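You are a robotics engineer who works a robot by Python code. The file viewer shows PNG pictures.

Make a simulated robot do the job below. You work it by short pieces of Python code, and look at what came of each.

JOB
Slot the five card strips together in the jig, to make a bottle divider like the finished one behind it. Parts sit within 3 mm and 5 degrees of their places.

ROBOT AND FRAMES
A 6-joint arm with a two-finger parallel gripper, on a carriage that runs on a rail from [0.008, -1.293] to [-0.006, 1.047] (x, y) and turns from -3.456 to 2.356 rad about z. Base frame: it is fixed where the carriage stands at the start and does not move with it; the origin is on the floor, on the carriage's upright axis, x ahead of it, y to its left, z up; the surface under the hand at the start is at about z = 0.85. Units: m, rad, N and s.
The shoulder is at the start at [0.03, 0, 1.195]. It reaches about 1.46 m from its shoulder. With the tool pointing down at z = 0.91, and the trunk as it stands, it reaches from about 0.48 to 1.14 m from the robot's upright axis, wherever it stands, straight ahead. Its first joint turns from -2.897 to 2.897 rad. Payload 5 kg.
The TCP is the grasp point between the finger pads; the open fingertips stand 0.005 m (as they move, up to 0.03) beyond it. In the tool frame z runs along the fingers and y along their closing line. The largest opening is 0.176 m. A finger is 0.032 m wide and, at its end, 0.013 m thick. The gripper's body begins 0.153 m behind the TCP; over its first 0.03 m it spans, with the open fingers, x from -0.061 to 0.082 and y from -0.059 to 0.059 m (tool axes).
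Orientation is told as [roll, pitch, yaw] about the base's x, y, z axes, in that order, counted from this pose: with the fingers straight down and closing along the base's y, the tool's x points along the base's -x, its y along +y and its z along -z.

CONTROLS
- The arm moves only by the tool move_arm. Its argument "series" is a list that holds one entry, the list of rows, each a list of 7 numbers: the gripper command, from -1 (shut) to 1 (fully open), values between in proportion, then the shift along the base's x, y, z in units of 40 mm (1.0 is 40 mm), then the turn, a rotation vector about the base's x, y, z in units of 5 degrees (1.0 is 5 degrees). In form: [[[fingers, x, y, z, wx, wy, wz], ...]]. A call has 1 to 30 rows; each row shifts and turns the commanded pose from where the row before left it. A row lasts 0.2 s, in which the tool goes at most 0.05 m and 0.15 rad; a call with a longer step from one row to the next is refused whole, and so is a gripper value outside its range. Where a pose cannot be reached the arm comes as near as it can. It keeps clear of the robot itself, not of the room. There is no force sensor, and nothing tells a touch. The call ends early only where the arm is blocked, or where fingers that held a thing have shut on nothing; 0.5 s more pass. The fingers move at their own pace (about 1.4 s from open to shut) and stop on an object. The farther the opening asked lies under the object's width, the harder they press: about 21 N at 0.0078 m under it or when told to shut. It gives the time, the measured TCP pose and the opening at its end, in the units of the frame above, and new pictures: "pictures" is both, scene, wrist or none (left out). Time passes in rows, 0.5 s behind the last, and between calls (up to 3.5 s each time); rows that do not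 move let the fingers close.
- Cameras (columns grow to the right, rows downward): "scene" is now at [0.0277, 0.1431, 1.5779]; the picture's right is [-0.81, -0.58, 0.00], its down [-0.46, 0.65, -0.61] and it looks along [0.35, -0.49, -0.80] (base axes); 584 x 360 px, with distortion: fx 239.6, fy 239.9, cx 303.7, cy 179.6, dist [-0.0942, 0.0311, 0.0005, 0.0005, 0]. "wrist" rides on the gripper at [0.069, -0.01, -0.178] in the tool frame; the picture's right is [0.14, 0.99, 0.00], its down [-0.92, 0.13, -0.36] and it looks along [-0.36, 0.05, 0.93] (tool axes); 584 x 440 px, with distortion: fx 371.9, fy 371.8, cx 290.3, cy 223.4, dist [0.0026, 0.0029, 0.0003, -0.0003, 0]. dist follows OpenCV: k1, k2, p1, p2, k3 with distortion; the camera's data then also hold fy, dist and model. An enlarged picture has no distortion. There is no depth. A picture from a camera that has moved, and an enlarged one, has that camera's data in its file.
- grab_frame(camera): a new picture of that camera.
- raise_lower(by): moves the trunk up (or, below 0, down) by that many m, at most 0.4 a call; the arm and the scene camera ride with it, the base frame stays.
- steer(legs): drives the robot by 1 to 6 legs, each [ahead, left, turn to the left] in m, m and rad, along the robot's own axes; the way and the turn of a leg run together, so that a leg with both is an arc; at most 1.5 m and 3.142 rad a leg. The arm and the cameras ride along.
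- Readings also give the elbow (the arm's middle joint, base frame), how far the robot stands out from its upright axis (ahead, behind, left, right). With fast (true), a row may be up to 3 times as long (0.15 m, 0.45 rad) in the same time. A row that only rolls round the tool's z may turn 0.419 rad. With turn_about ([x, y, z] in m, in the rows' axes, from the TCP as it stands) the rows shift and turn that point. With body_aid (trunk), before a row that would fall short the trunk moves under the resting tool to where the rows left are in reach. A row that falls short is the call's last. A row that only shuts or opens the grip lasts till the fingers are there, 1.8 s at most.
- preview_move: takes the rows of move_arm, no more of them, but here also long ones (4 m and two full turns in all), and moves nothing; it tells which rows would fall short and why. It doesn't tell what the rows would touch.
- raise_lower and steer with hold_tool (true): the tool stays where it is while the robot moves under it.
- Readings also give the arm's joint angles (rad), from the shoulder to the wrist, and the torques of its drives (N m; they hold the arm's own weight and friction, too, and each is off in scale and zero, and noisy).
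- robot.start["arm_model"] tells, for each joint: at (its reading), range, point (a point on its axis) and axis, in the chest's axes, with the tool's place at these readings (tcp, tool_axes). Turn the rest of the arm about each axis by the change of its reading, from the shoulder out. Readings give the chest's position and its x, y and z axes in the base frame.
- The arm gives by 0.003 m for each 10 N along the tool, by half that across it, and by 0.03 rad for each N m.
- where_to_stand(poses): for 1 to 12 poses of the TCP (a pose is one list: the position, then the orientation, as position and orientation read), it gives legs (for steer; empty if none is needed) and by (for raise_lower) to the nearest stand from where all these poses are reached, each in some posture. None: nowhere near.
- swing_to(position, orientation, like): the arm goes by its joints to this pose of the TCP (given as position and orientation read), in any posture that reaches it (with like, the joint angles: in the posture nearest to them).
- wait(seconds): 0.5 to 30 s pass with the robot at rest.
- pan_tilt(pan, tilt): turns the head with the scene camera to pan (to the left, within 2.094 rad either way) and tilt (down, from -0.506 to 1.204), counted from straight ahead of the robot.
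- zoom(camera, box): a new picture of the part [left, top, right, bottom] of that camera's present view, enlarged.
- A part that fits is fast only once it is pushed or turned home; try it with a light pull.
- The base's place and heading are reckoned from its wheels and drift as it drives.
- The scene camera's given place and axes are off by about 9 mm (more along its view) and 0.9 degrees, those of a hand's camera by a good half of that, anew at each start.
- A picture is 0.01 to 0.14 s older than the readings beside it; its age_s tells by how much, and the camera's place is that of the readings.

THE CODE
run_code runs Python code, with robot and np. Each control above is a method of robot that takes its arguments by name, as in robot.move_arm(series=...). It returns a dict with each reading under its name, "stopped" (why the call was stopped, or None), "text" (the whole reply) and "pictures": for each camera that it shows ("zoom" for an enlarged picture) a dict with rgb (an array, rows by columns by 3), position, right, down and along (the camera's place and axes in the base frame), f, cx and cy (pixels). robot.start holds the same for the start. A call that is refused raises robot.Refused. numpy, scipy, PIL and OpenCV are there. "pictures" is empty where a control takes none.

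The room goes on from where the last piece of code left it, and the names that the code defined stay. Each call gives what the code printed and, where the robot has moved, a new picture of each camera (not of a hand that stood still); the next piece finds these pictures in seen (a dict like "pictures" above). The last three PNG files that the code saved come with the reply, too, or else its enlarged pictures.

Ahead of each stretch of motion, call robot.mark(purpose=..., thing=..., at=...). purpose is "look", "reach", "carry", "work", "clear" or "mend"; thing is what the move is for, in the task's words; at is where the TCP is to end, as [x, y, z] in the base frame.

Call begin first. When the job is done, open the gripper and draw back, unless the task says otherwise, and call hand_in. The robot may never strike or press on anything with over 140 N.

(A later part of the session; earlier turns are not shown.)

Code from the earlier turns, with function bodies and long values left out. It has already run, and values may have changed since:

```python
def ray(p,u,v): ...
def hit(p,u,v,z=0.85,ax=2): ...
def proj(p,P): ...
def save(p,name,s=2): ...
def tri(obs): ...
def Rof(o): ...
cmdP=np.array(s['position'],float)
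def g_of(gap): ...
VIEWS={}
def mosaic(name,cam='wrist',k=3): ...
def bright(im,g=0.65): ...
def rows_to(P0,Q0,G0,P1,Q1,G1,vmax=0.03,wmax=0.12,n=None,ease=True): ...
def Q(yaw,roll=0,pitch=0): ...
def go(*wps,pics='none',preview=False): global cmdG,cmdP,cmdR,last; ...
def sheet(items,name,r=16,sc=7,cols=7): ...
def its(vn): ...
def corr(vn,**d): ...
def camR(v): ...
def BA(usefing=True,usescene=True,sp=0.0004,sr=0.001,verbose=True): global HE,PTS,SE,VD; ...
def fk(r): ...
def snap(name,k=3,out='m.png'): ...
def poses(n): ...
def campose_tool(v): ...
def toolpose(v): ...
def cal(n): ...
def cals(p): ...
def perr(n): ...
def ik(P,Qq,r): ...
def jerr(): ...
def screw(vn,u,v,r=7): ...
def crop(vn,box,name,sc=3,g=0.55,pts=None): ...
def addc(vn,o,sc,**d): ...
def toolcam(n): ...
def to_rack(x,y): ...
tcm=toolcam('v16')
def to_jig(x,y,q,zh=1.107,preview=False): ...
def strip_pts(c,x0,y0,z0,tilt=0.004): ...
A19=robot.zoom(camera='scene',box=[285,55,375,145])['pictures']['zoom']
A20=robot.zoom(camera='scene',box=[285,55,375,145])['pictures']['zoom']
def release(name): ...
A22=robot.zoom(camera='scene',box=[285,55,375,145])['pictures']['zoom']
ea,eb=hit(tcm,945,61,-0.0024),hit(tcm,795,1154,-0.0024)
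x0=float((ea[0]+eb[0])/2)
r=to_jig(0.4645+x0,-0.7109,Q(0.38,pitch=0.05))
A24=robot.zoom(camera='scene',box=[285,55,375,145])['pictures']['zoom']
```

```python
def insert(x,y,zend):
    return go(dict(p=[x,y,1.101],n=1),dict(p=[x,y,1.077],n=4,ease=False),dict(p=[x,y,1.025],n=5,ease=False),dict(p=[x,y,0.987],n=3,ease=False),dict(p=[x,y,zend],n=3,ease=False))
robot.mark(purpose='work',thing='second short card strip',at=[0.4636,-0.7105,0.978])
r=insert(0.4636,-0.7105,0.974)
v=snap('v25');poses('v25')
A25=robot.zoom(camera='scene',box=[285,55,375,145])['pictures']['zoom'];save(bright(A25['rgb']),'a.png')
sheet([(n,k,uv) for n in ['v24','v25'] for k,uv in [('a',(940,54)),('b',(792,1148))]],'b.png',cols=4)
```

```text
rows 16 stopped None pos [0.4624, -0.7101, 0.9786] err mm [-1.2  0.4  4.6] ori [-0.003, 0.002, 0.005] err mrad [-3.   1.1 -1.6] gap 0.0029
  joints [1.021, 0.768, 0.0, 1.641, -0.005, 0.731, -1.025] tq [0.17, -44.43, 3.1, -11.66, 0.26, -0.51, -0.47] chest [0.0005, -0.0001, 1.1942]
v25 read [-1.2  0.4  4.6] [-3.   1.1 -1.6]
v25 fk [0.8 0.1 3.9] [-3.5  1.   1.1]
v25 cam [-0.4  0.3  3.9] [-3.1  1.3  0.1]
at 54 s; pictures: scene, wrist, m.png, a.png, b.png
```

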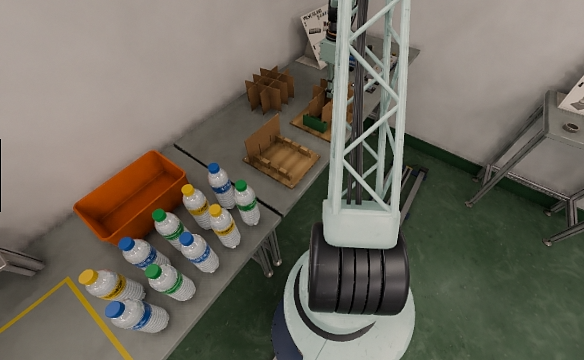

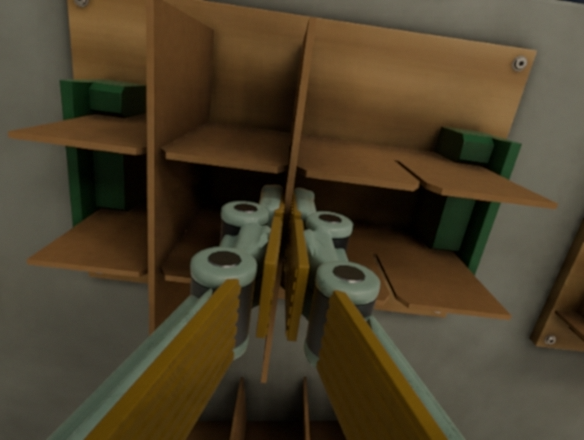

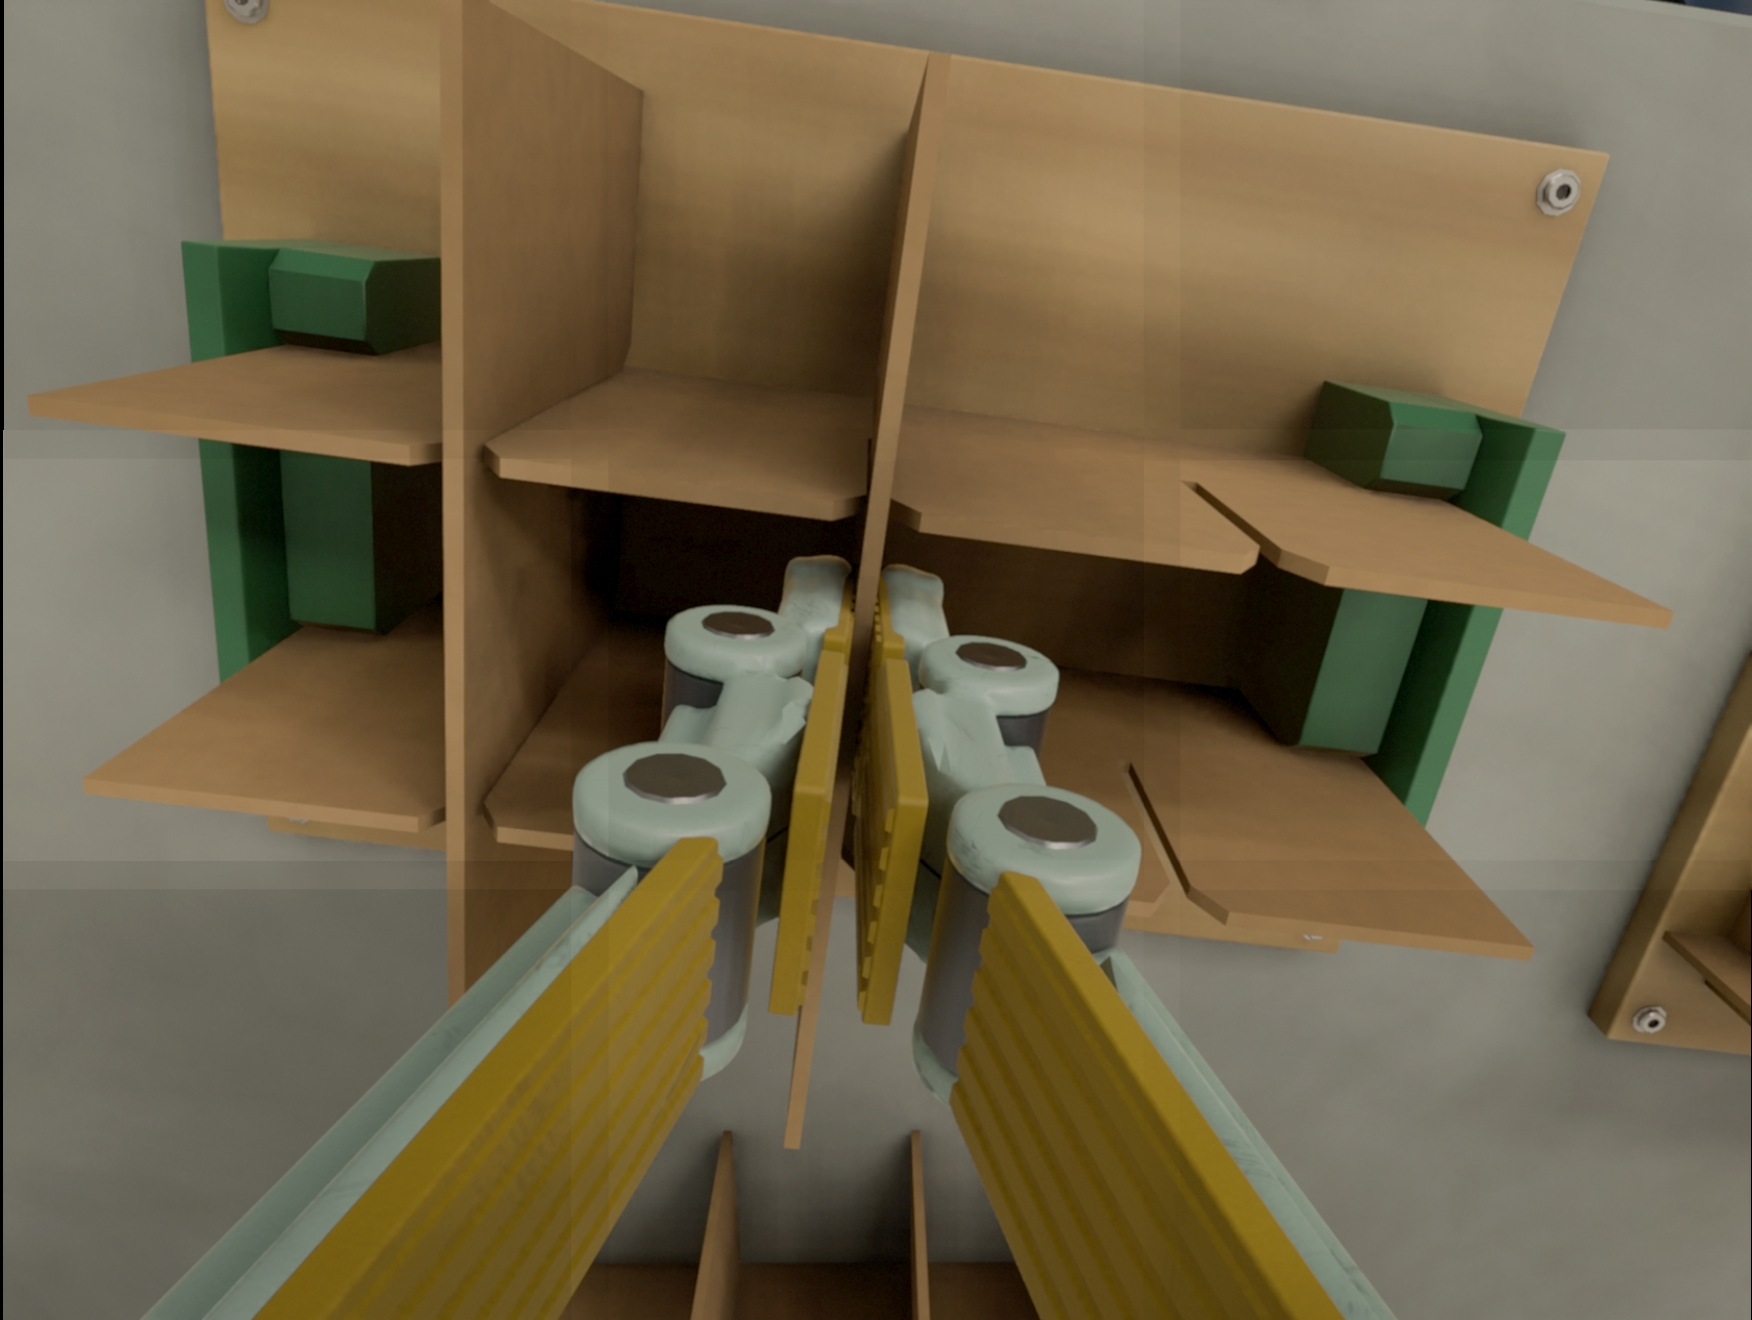

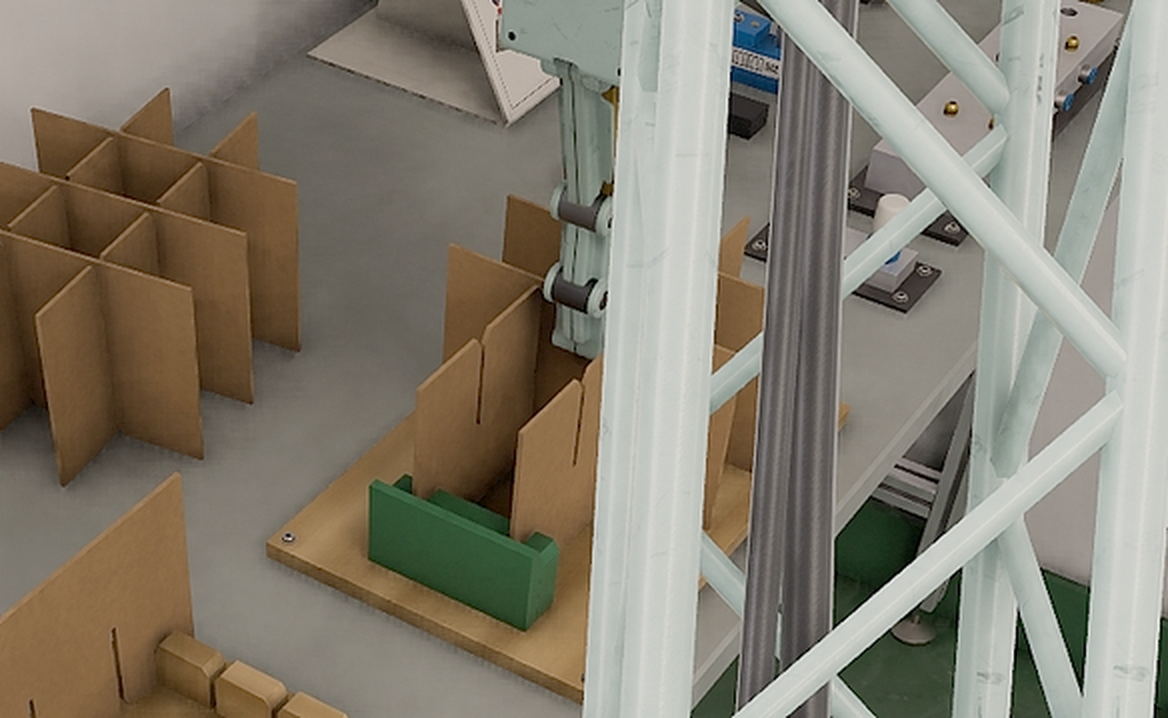

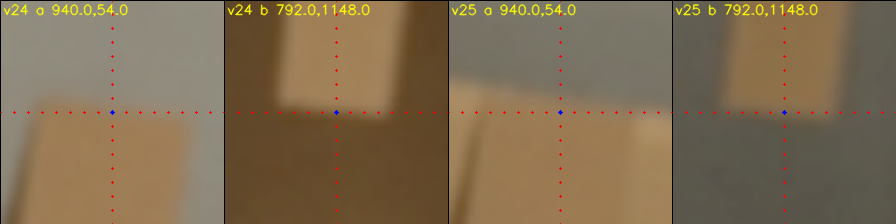

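```python
robot.mark(purpose='clear',thing='second short card strip',at=[0.4636,-0.7105,1.022])
r=go(dict(p=[0.4636,-0.7105,0.9775],n=1),dict(gap=0.02,n=1),dict(p=[0.4636,-0.7105,1.022],n=2))
robot.mark(purpose='reach',thing='third short card strip',at=[0.5558,-0.350,0.977])
r=to_rack(0.5558,-0.3502)
v=snap('v26');poses('v26')
```

```text
rows 4 stopped None pos [0.4602, -0.7098, 1.022] err mm [-3.4  0.7  0. ] ori [-0.005, 0.0, 0.005] err mrad [-5.  -0.9 -1.6] gap 0.02
  joints [1.023, 0.719, 0.0, 1.63, -0.005, 0.787, -1.026] tq [2.02, -47.49, 3.09, -14.64, 0.01, -0.44, -0.37] chest [0.0009, -0.0005, 1.194]
rows 17 stopped None pos [0.5546, -0.3495, 0.9771] err mm [-1.2  0.7  0.1] ori [-0.004, -0.001, -1.566] err mrad [-1.   4.  -2.2] gap 0.0167
  joints [0.585, 0.572, 0.0, 2.128, -0.009, 0.442, 0.986] tq [1.19, -38.22, 2.78, -9.23, 0.05, -0.35, -0.45] chest [0.0008, -0.0004, 1.194]
v26 read [-1.2  0.7  0.1] [-1.   4.  -2.2]
v26 fk [ 0.4  0.2 -0.3] [-3.1  2.7  1.1]
v26 cam [-0.3  0.2 -0.1] [-2.5  2.6 -0.2]
at 59 s; pictures: scene, wrist, m.png
```

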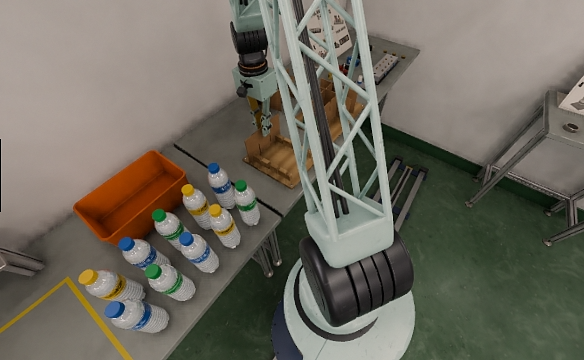

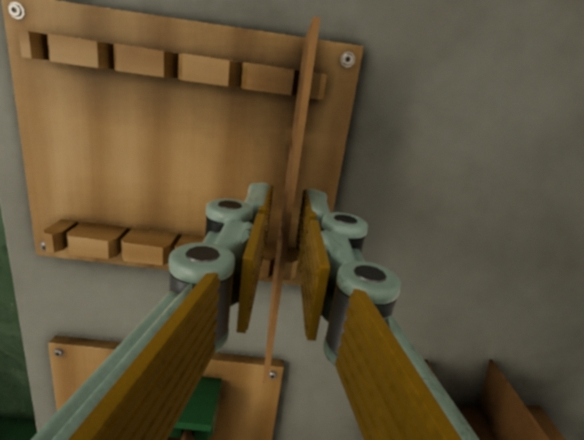

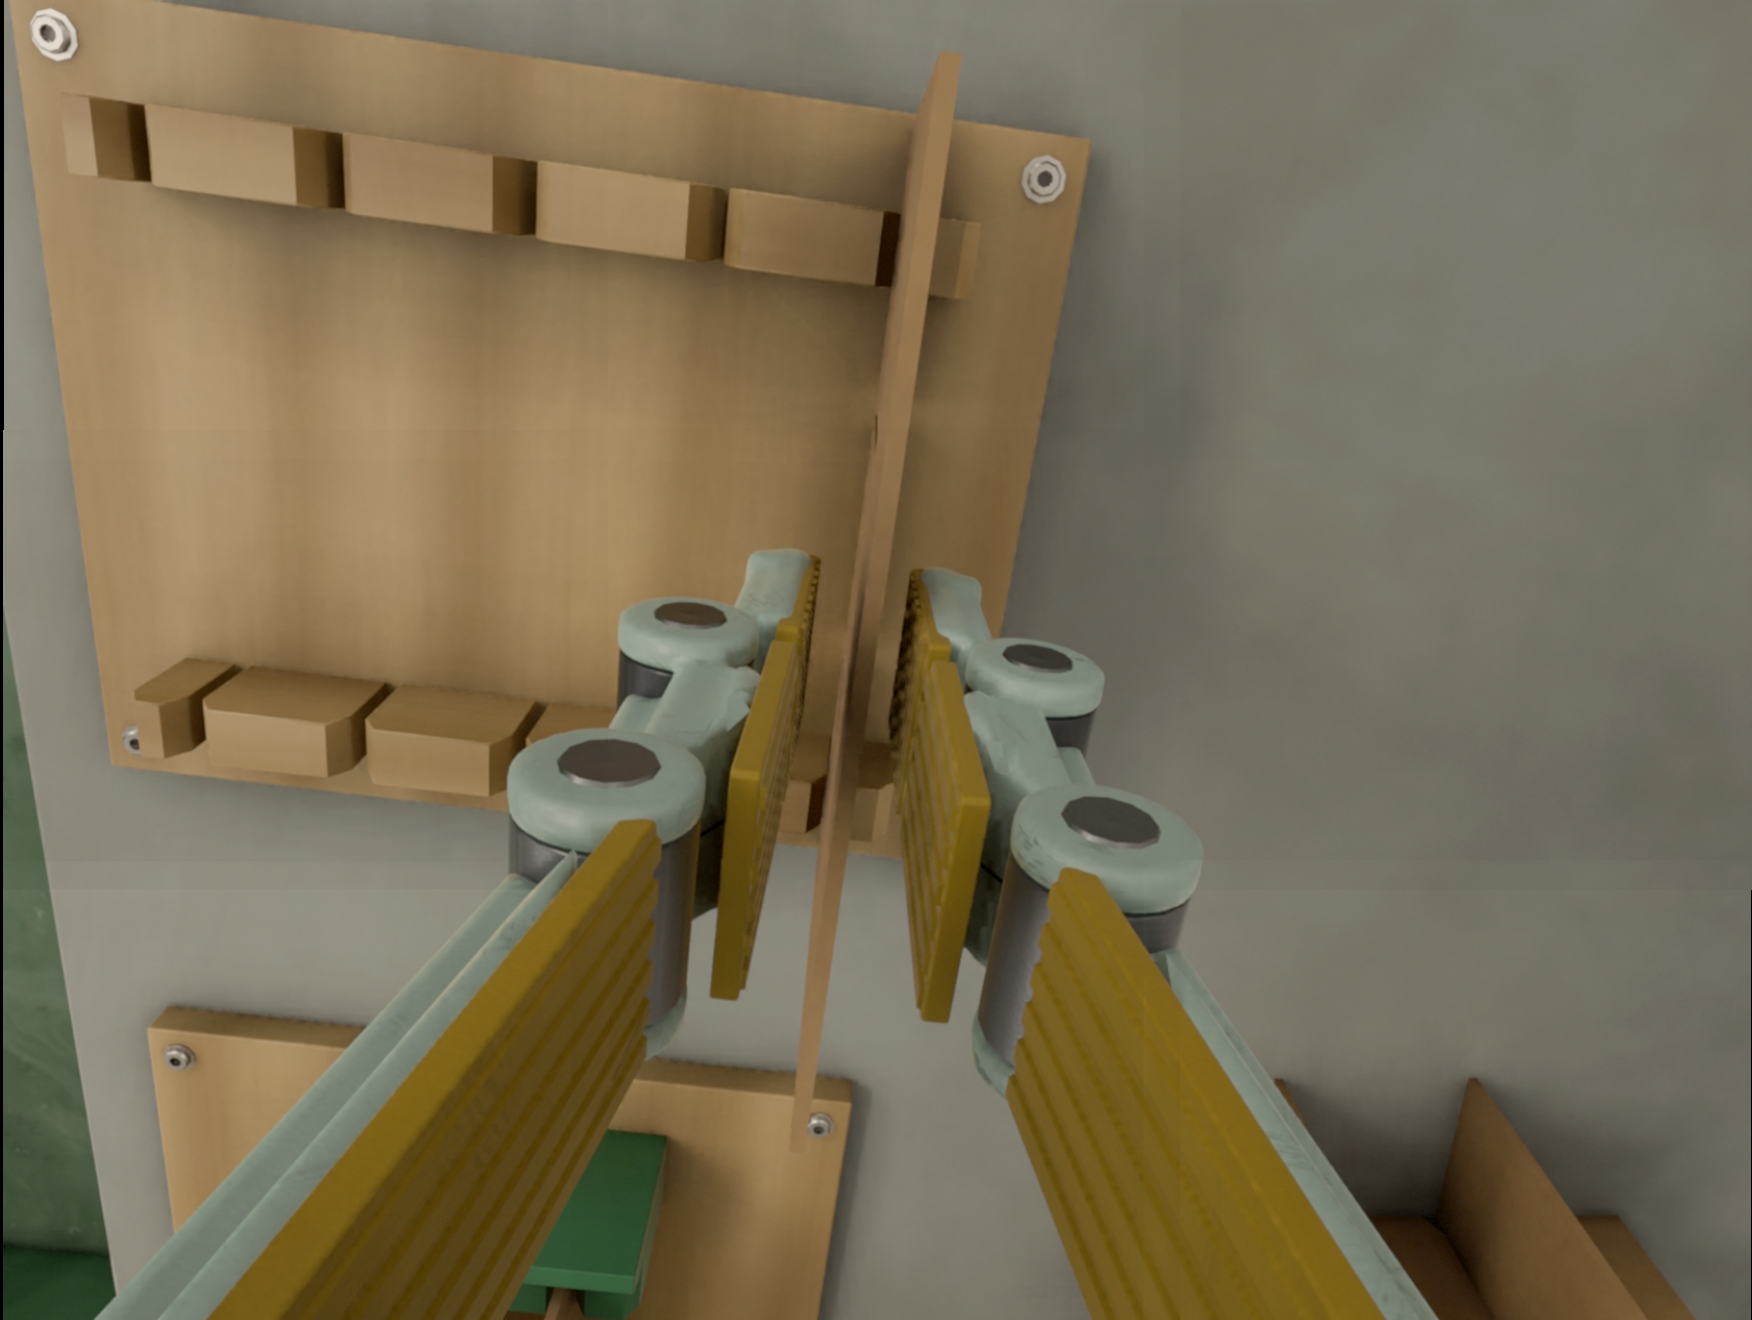

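```python
r=go(dict(gap=0,n=1))
assert 0.002<r['finger_gap']<0.0045
v=snap('v27',out=None);poses('v27')
ea,eb=hit(tcm,950,53,-0.003),hit(tcm,797,1153,-0.003);print(ea,eb,(ea+eb)/2)
x0=float((ea[0]+eb[0])/2)
robot.mark(purpose='carry',thing='third short card strip',at=[0.4642+x0,-0.6447,0.977])
r=to_jig(0.4642+x0,-0.6447,Q(0.40,pitch=0.0))
v=snap('v28');poses('v28')
A28=robot.zoom(camera='scene',box=[285,55,375,145])['pictures']['zoom'];save(bright(A28['rgb']),'a.png')
crop('v28',[810,340,950,460],'b.png',8,g=0.7)
```

```text
rows 1 stopped None pos [0.5544, -0.3495, 0.9776] err mm [-1.4  0.7  0.6] ori [-0.002, -0.003, -1.566] err mrad [-3.   2.  -2.2] gap 0.0028
  joints [0.585, 0.571, 0.0, 2.129, -0.009, 0.442, 0.986] tq [1.6, -37.56, 1.91, -9.86, 0.09, -0.34, -0.57] chest [0.0007, -0.0004, 1.194]
v27 read [-1.4  0.7  0.6] [-3.   2.  -2.2]
v27 fk [-0.1  0.5  0.2] [-3.1  2.5  1.1]
v27 cam [-0.6  0.3  0.4] [-3.3  1.7 -0.2]
[ 0.0974  0.0008 -0.003 ] [-0.098   0.0011 -0.003 ] [-0.0003  0.0009 -0.003 ]
rows 20 stopped None pos [0.4629, -0.6466, 1.1065] err mm [-1.  -1.9 -0.5] ori [0.001, -0.001, 0.005] err mrad [ 1. -1. -2.] gap 0.0028
  joints [0.981, 0.578, 0.0, 1.707, 0.002, 0.855, -0.988] tq [1.2, -42.12, 3.44, -15.46, 0.23, -0.54, -0.49] chest [0.0006, -0.0003, 1.194]
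v28 read [-1.  -1.9 -0.5] [ 1. -1. -2.]
v28 fk [-0.1 -1.9 -0.5] [-0.6 -2.2 -1.2]
v28 cam [-1.4 -1.6 -0.3] [ 0.3 -1.6 -0.8]
at 64 s; pictures: scene, wrist, m.png, a.png, b.png
```

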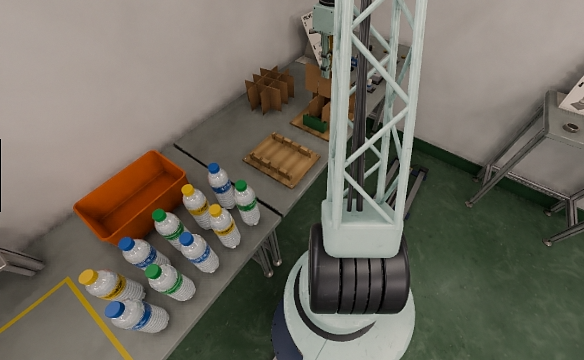

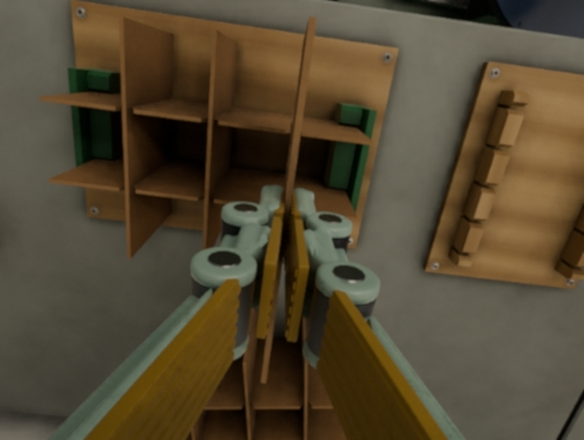

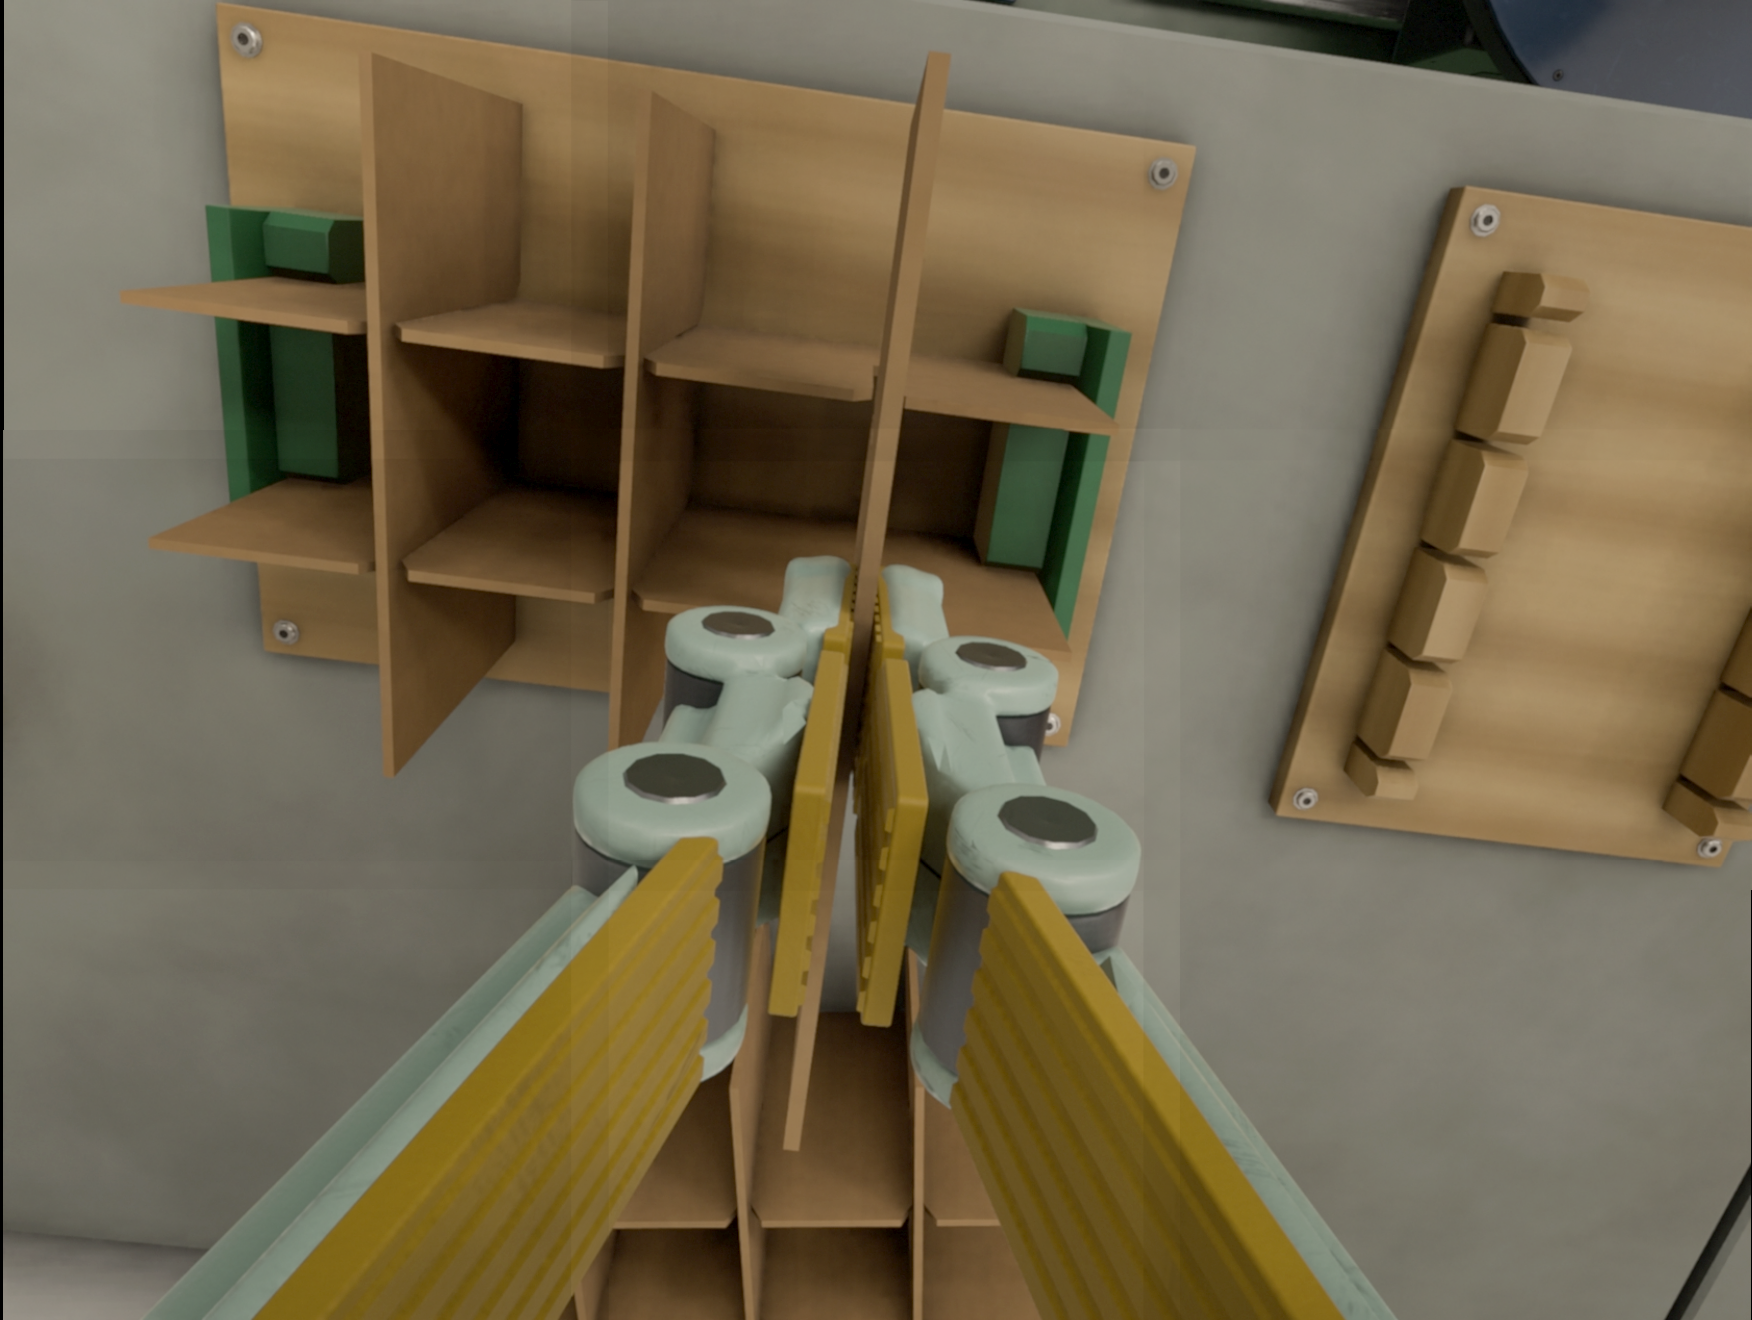

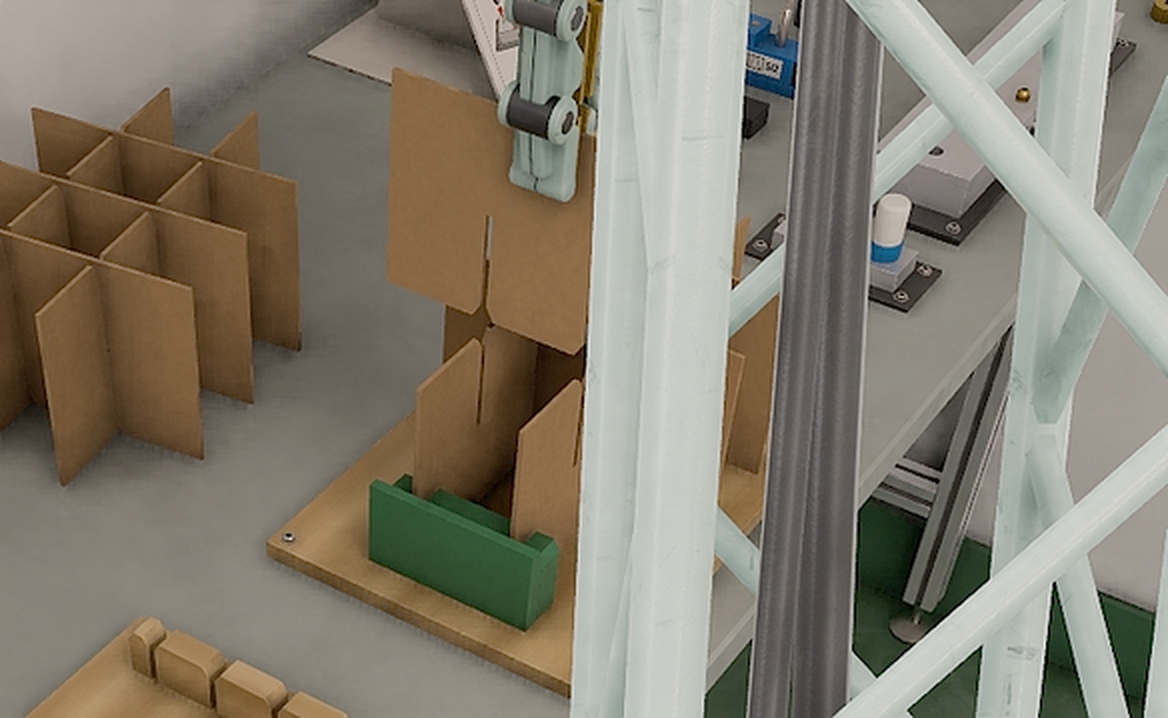

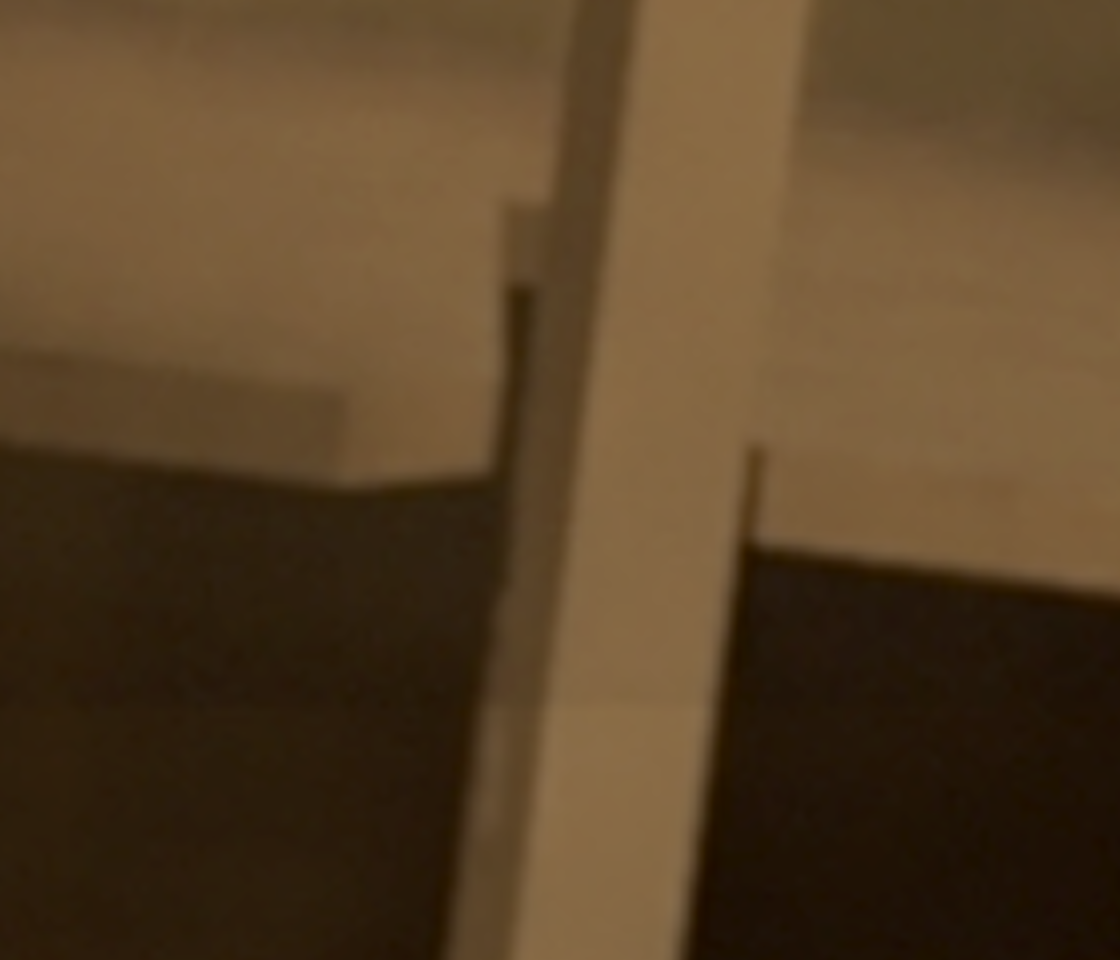

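```python
robot.mark(purpose='work',thing='third short card strip',at=[0.4637,-0.6449,0.977])
r=insert(0.4637,-0.6449,0.9732)
v=snap('v29');poses('v29')
A29=robot.zoom(camera='scene',box=[285,55,375,145])['pictures']['zoom'];save(bright(A29['rgb']),'a.png')
sheet([(n,k,uv) for n in ['v28','v29'] for k,uv in [('a',(940,53)),('b',(791,1150))]],'b.png',cols=4)
```

```text
rows 16 stopped None pos [0.4638, -0.6458, 0.9767] err mm [ 0.1 -0.9  3.5] ori [0.003, -0.001, 0.005] err mrad [ 3. -1. -2.] gap 0.0028
  joints [0.981, 0.71, 0.0, 1.782, 0.002, 0.649, -0.988] tq [1.51, -40.2, 2.66, -11.2, -0.14, -0.64, -0.5] chest [0.0005, -0.0, 1.1942]
v29 read [ 0.1 -0.9  3.5] [ 3. -1. -2.]
v29 fk [ 0.  -1.6  4.3] [-0.3 -1.5 -1.3]
v29 cam [-0.3 -0.9  3.8] [ 1.6 -1.2 -2.3]
at 68 s; pictures: scene, wrist, m.png, a.png, b.png
```

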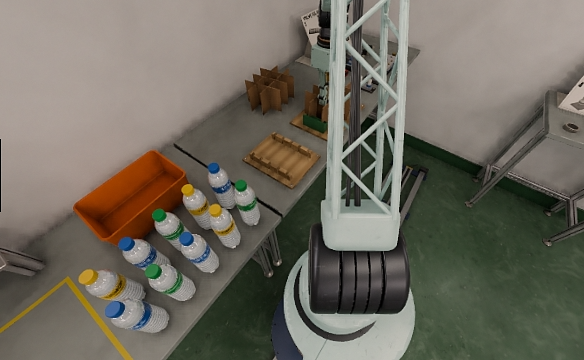

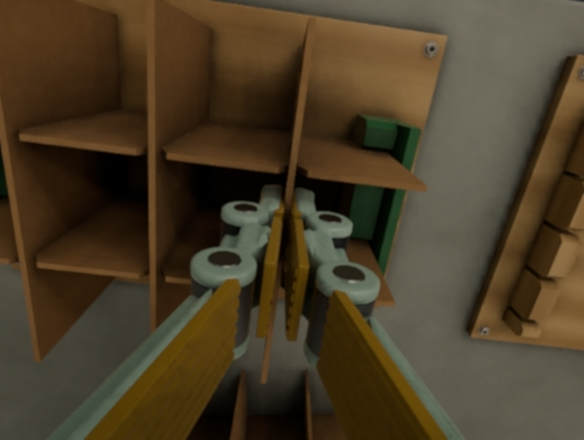

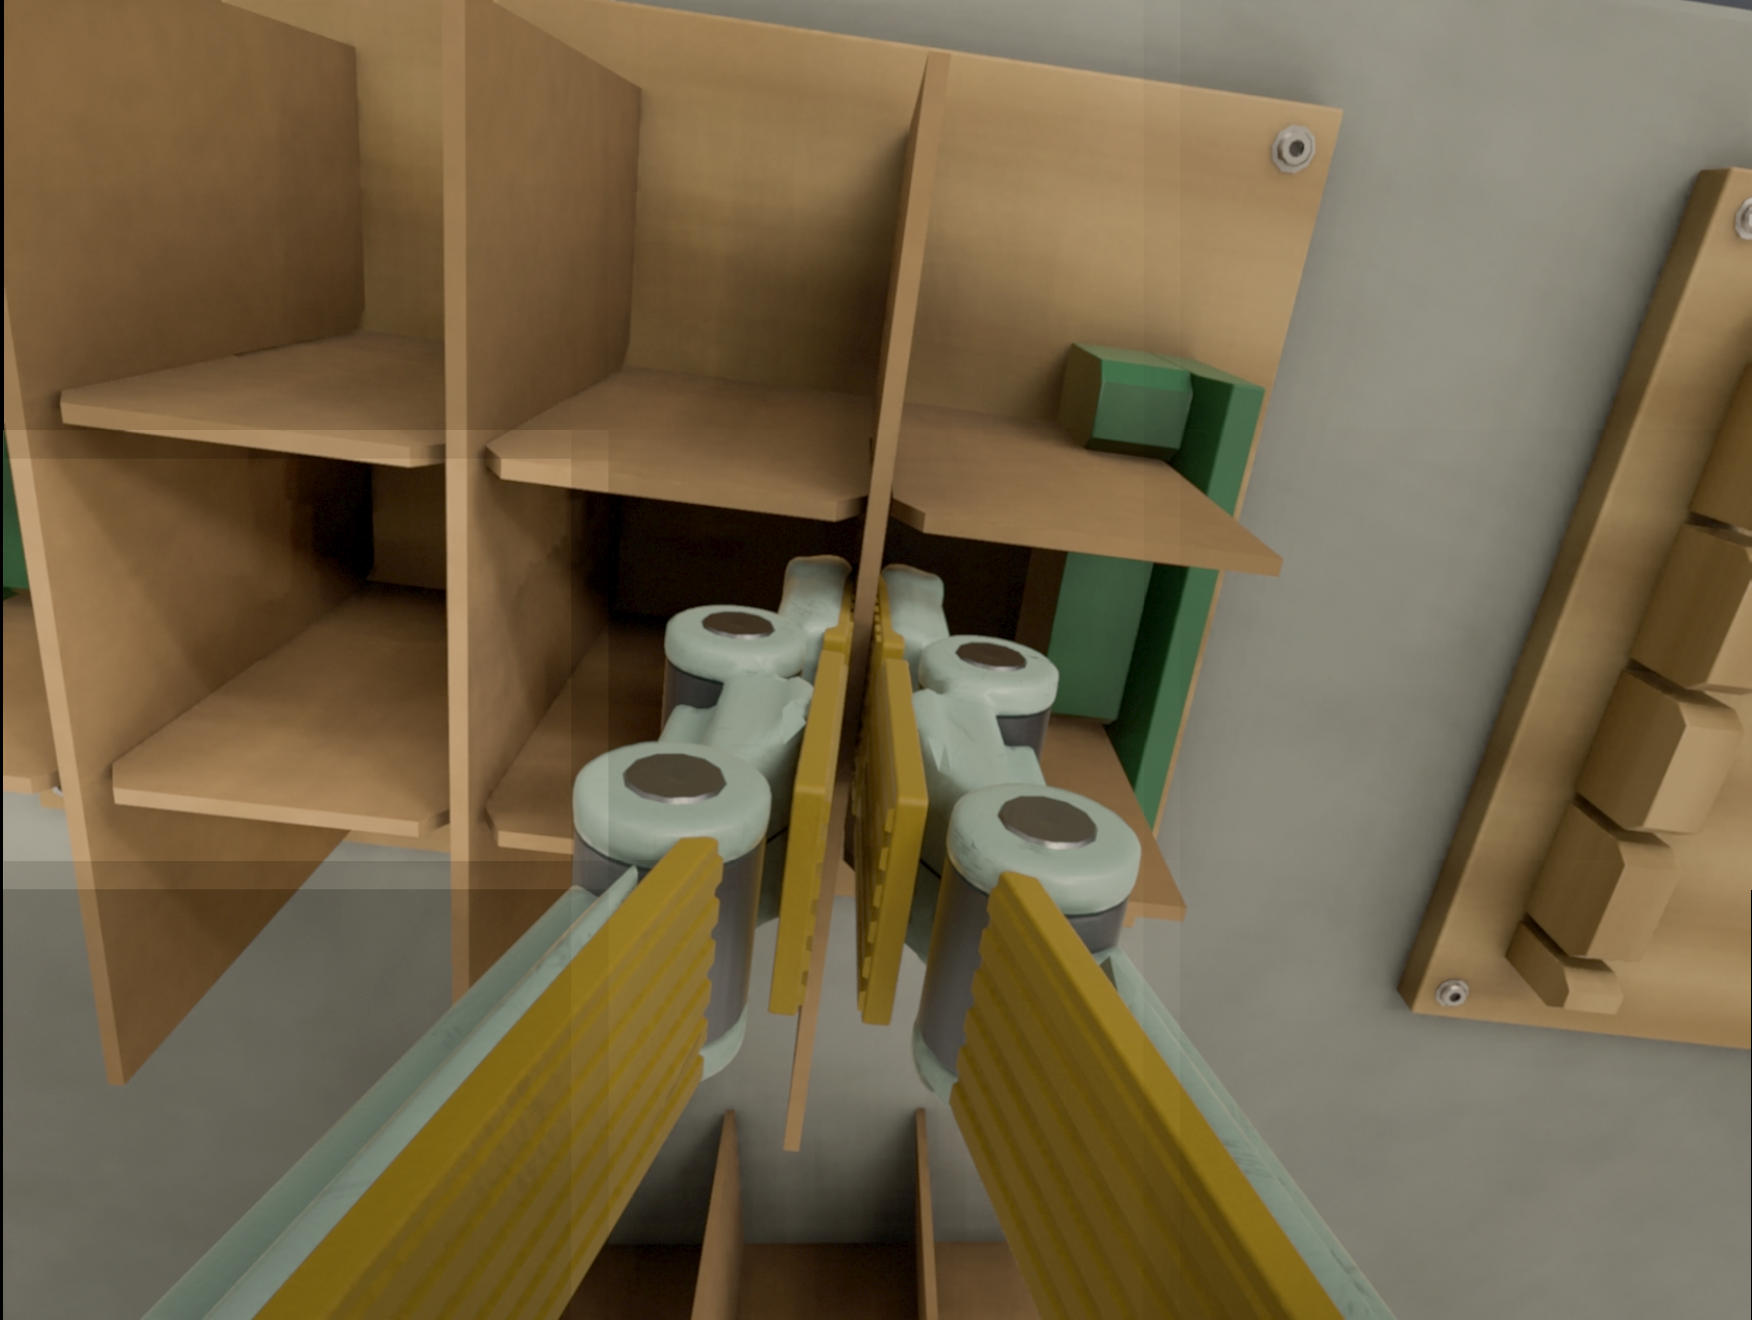

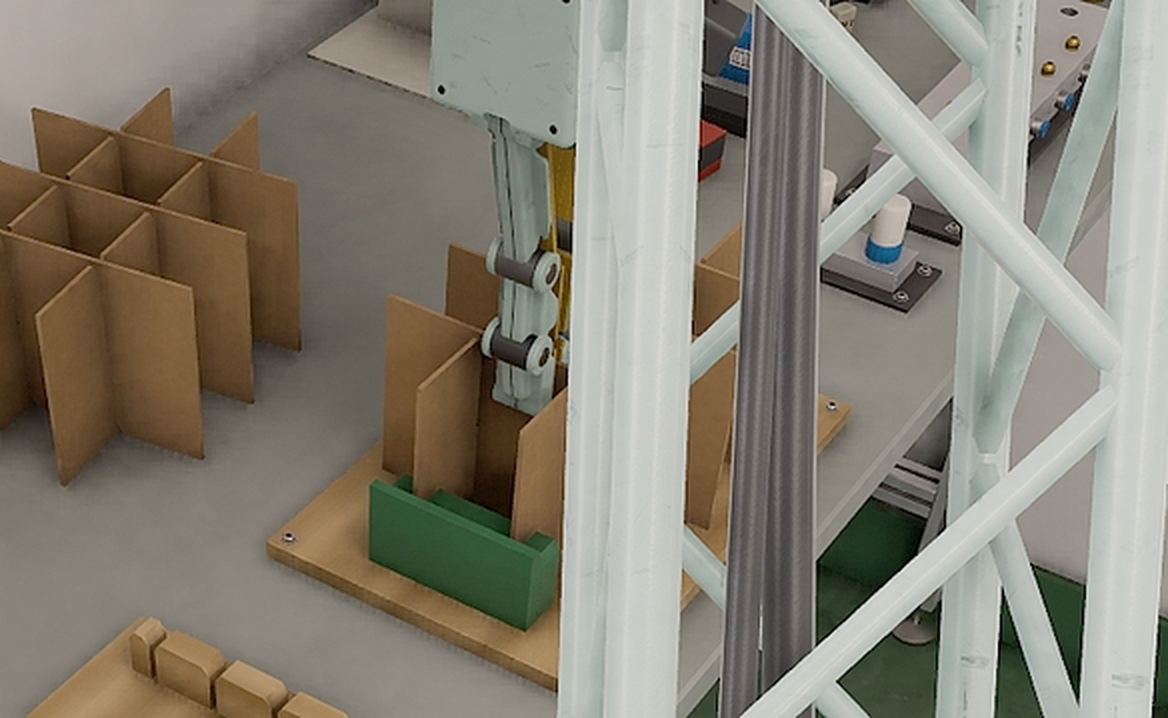

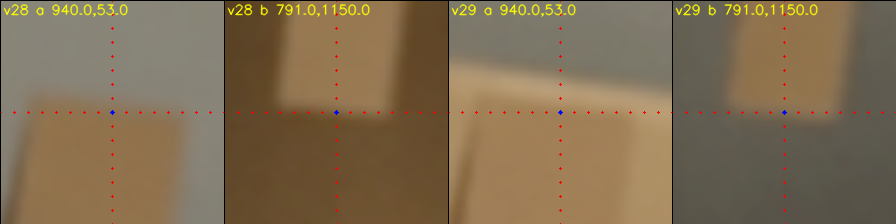

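```python
robot.mark(purpose='clear',thing='bottle divider',at=[0.4637,-0.66,1.16])
r=go(dict(p=[0.4637,-0.6449,0.9767],n=1),dict(gap=0.02,n=1),dict(p=[0.4637,-0.6449,1.045],n=3,ease=False),dict(p=[0.4637,-0.66,1.16],gap=0.176,n=6,ease=False))
v=snap('v30');poses('v30')
A30=robot.zoom(camera='scene',box=[285,55,375,145])['pictures']['zoom'];save(bright(A30['rgb']),'a.png')
```

```text
rows 11 stopped None pos [0.4639, -0.6607, 1.1611] err mm [ 0.2 -0.7  1.1] ori [0.003, 0.0, 0.005] err mrad [ 3.  0. -2.] gap 0.1762
  joints [0.991, 0.55, 0.0, 1.627, 0.002, 0.967, -0.997] tq [0.58, -43.28, 2.95, -16.98, -0.03, -0.35, -0.39] chest [0.0008, -0.0006, 1.194]
v30 read [ 0.2 -0.7  1.1] [ 3.  0. -2.]
v30 fk [-0.  -0.6  0.1] [ 3.   0.1 -2. ]
v30 cam [-0.1 -0.4  0.9] [ 2.9 -0.  -1.6]
at 70 s; pictures: scene, wrist, m.png, a.png
```

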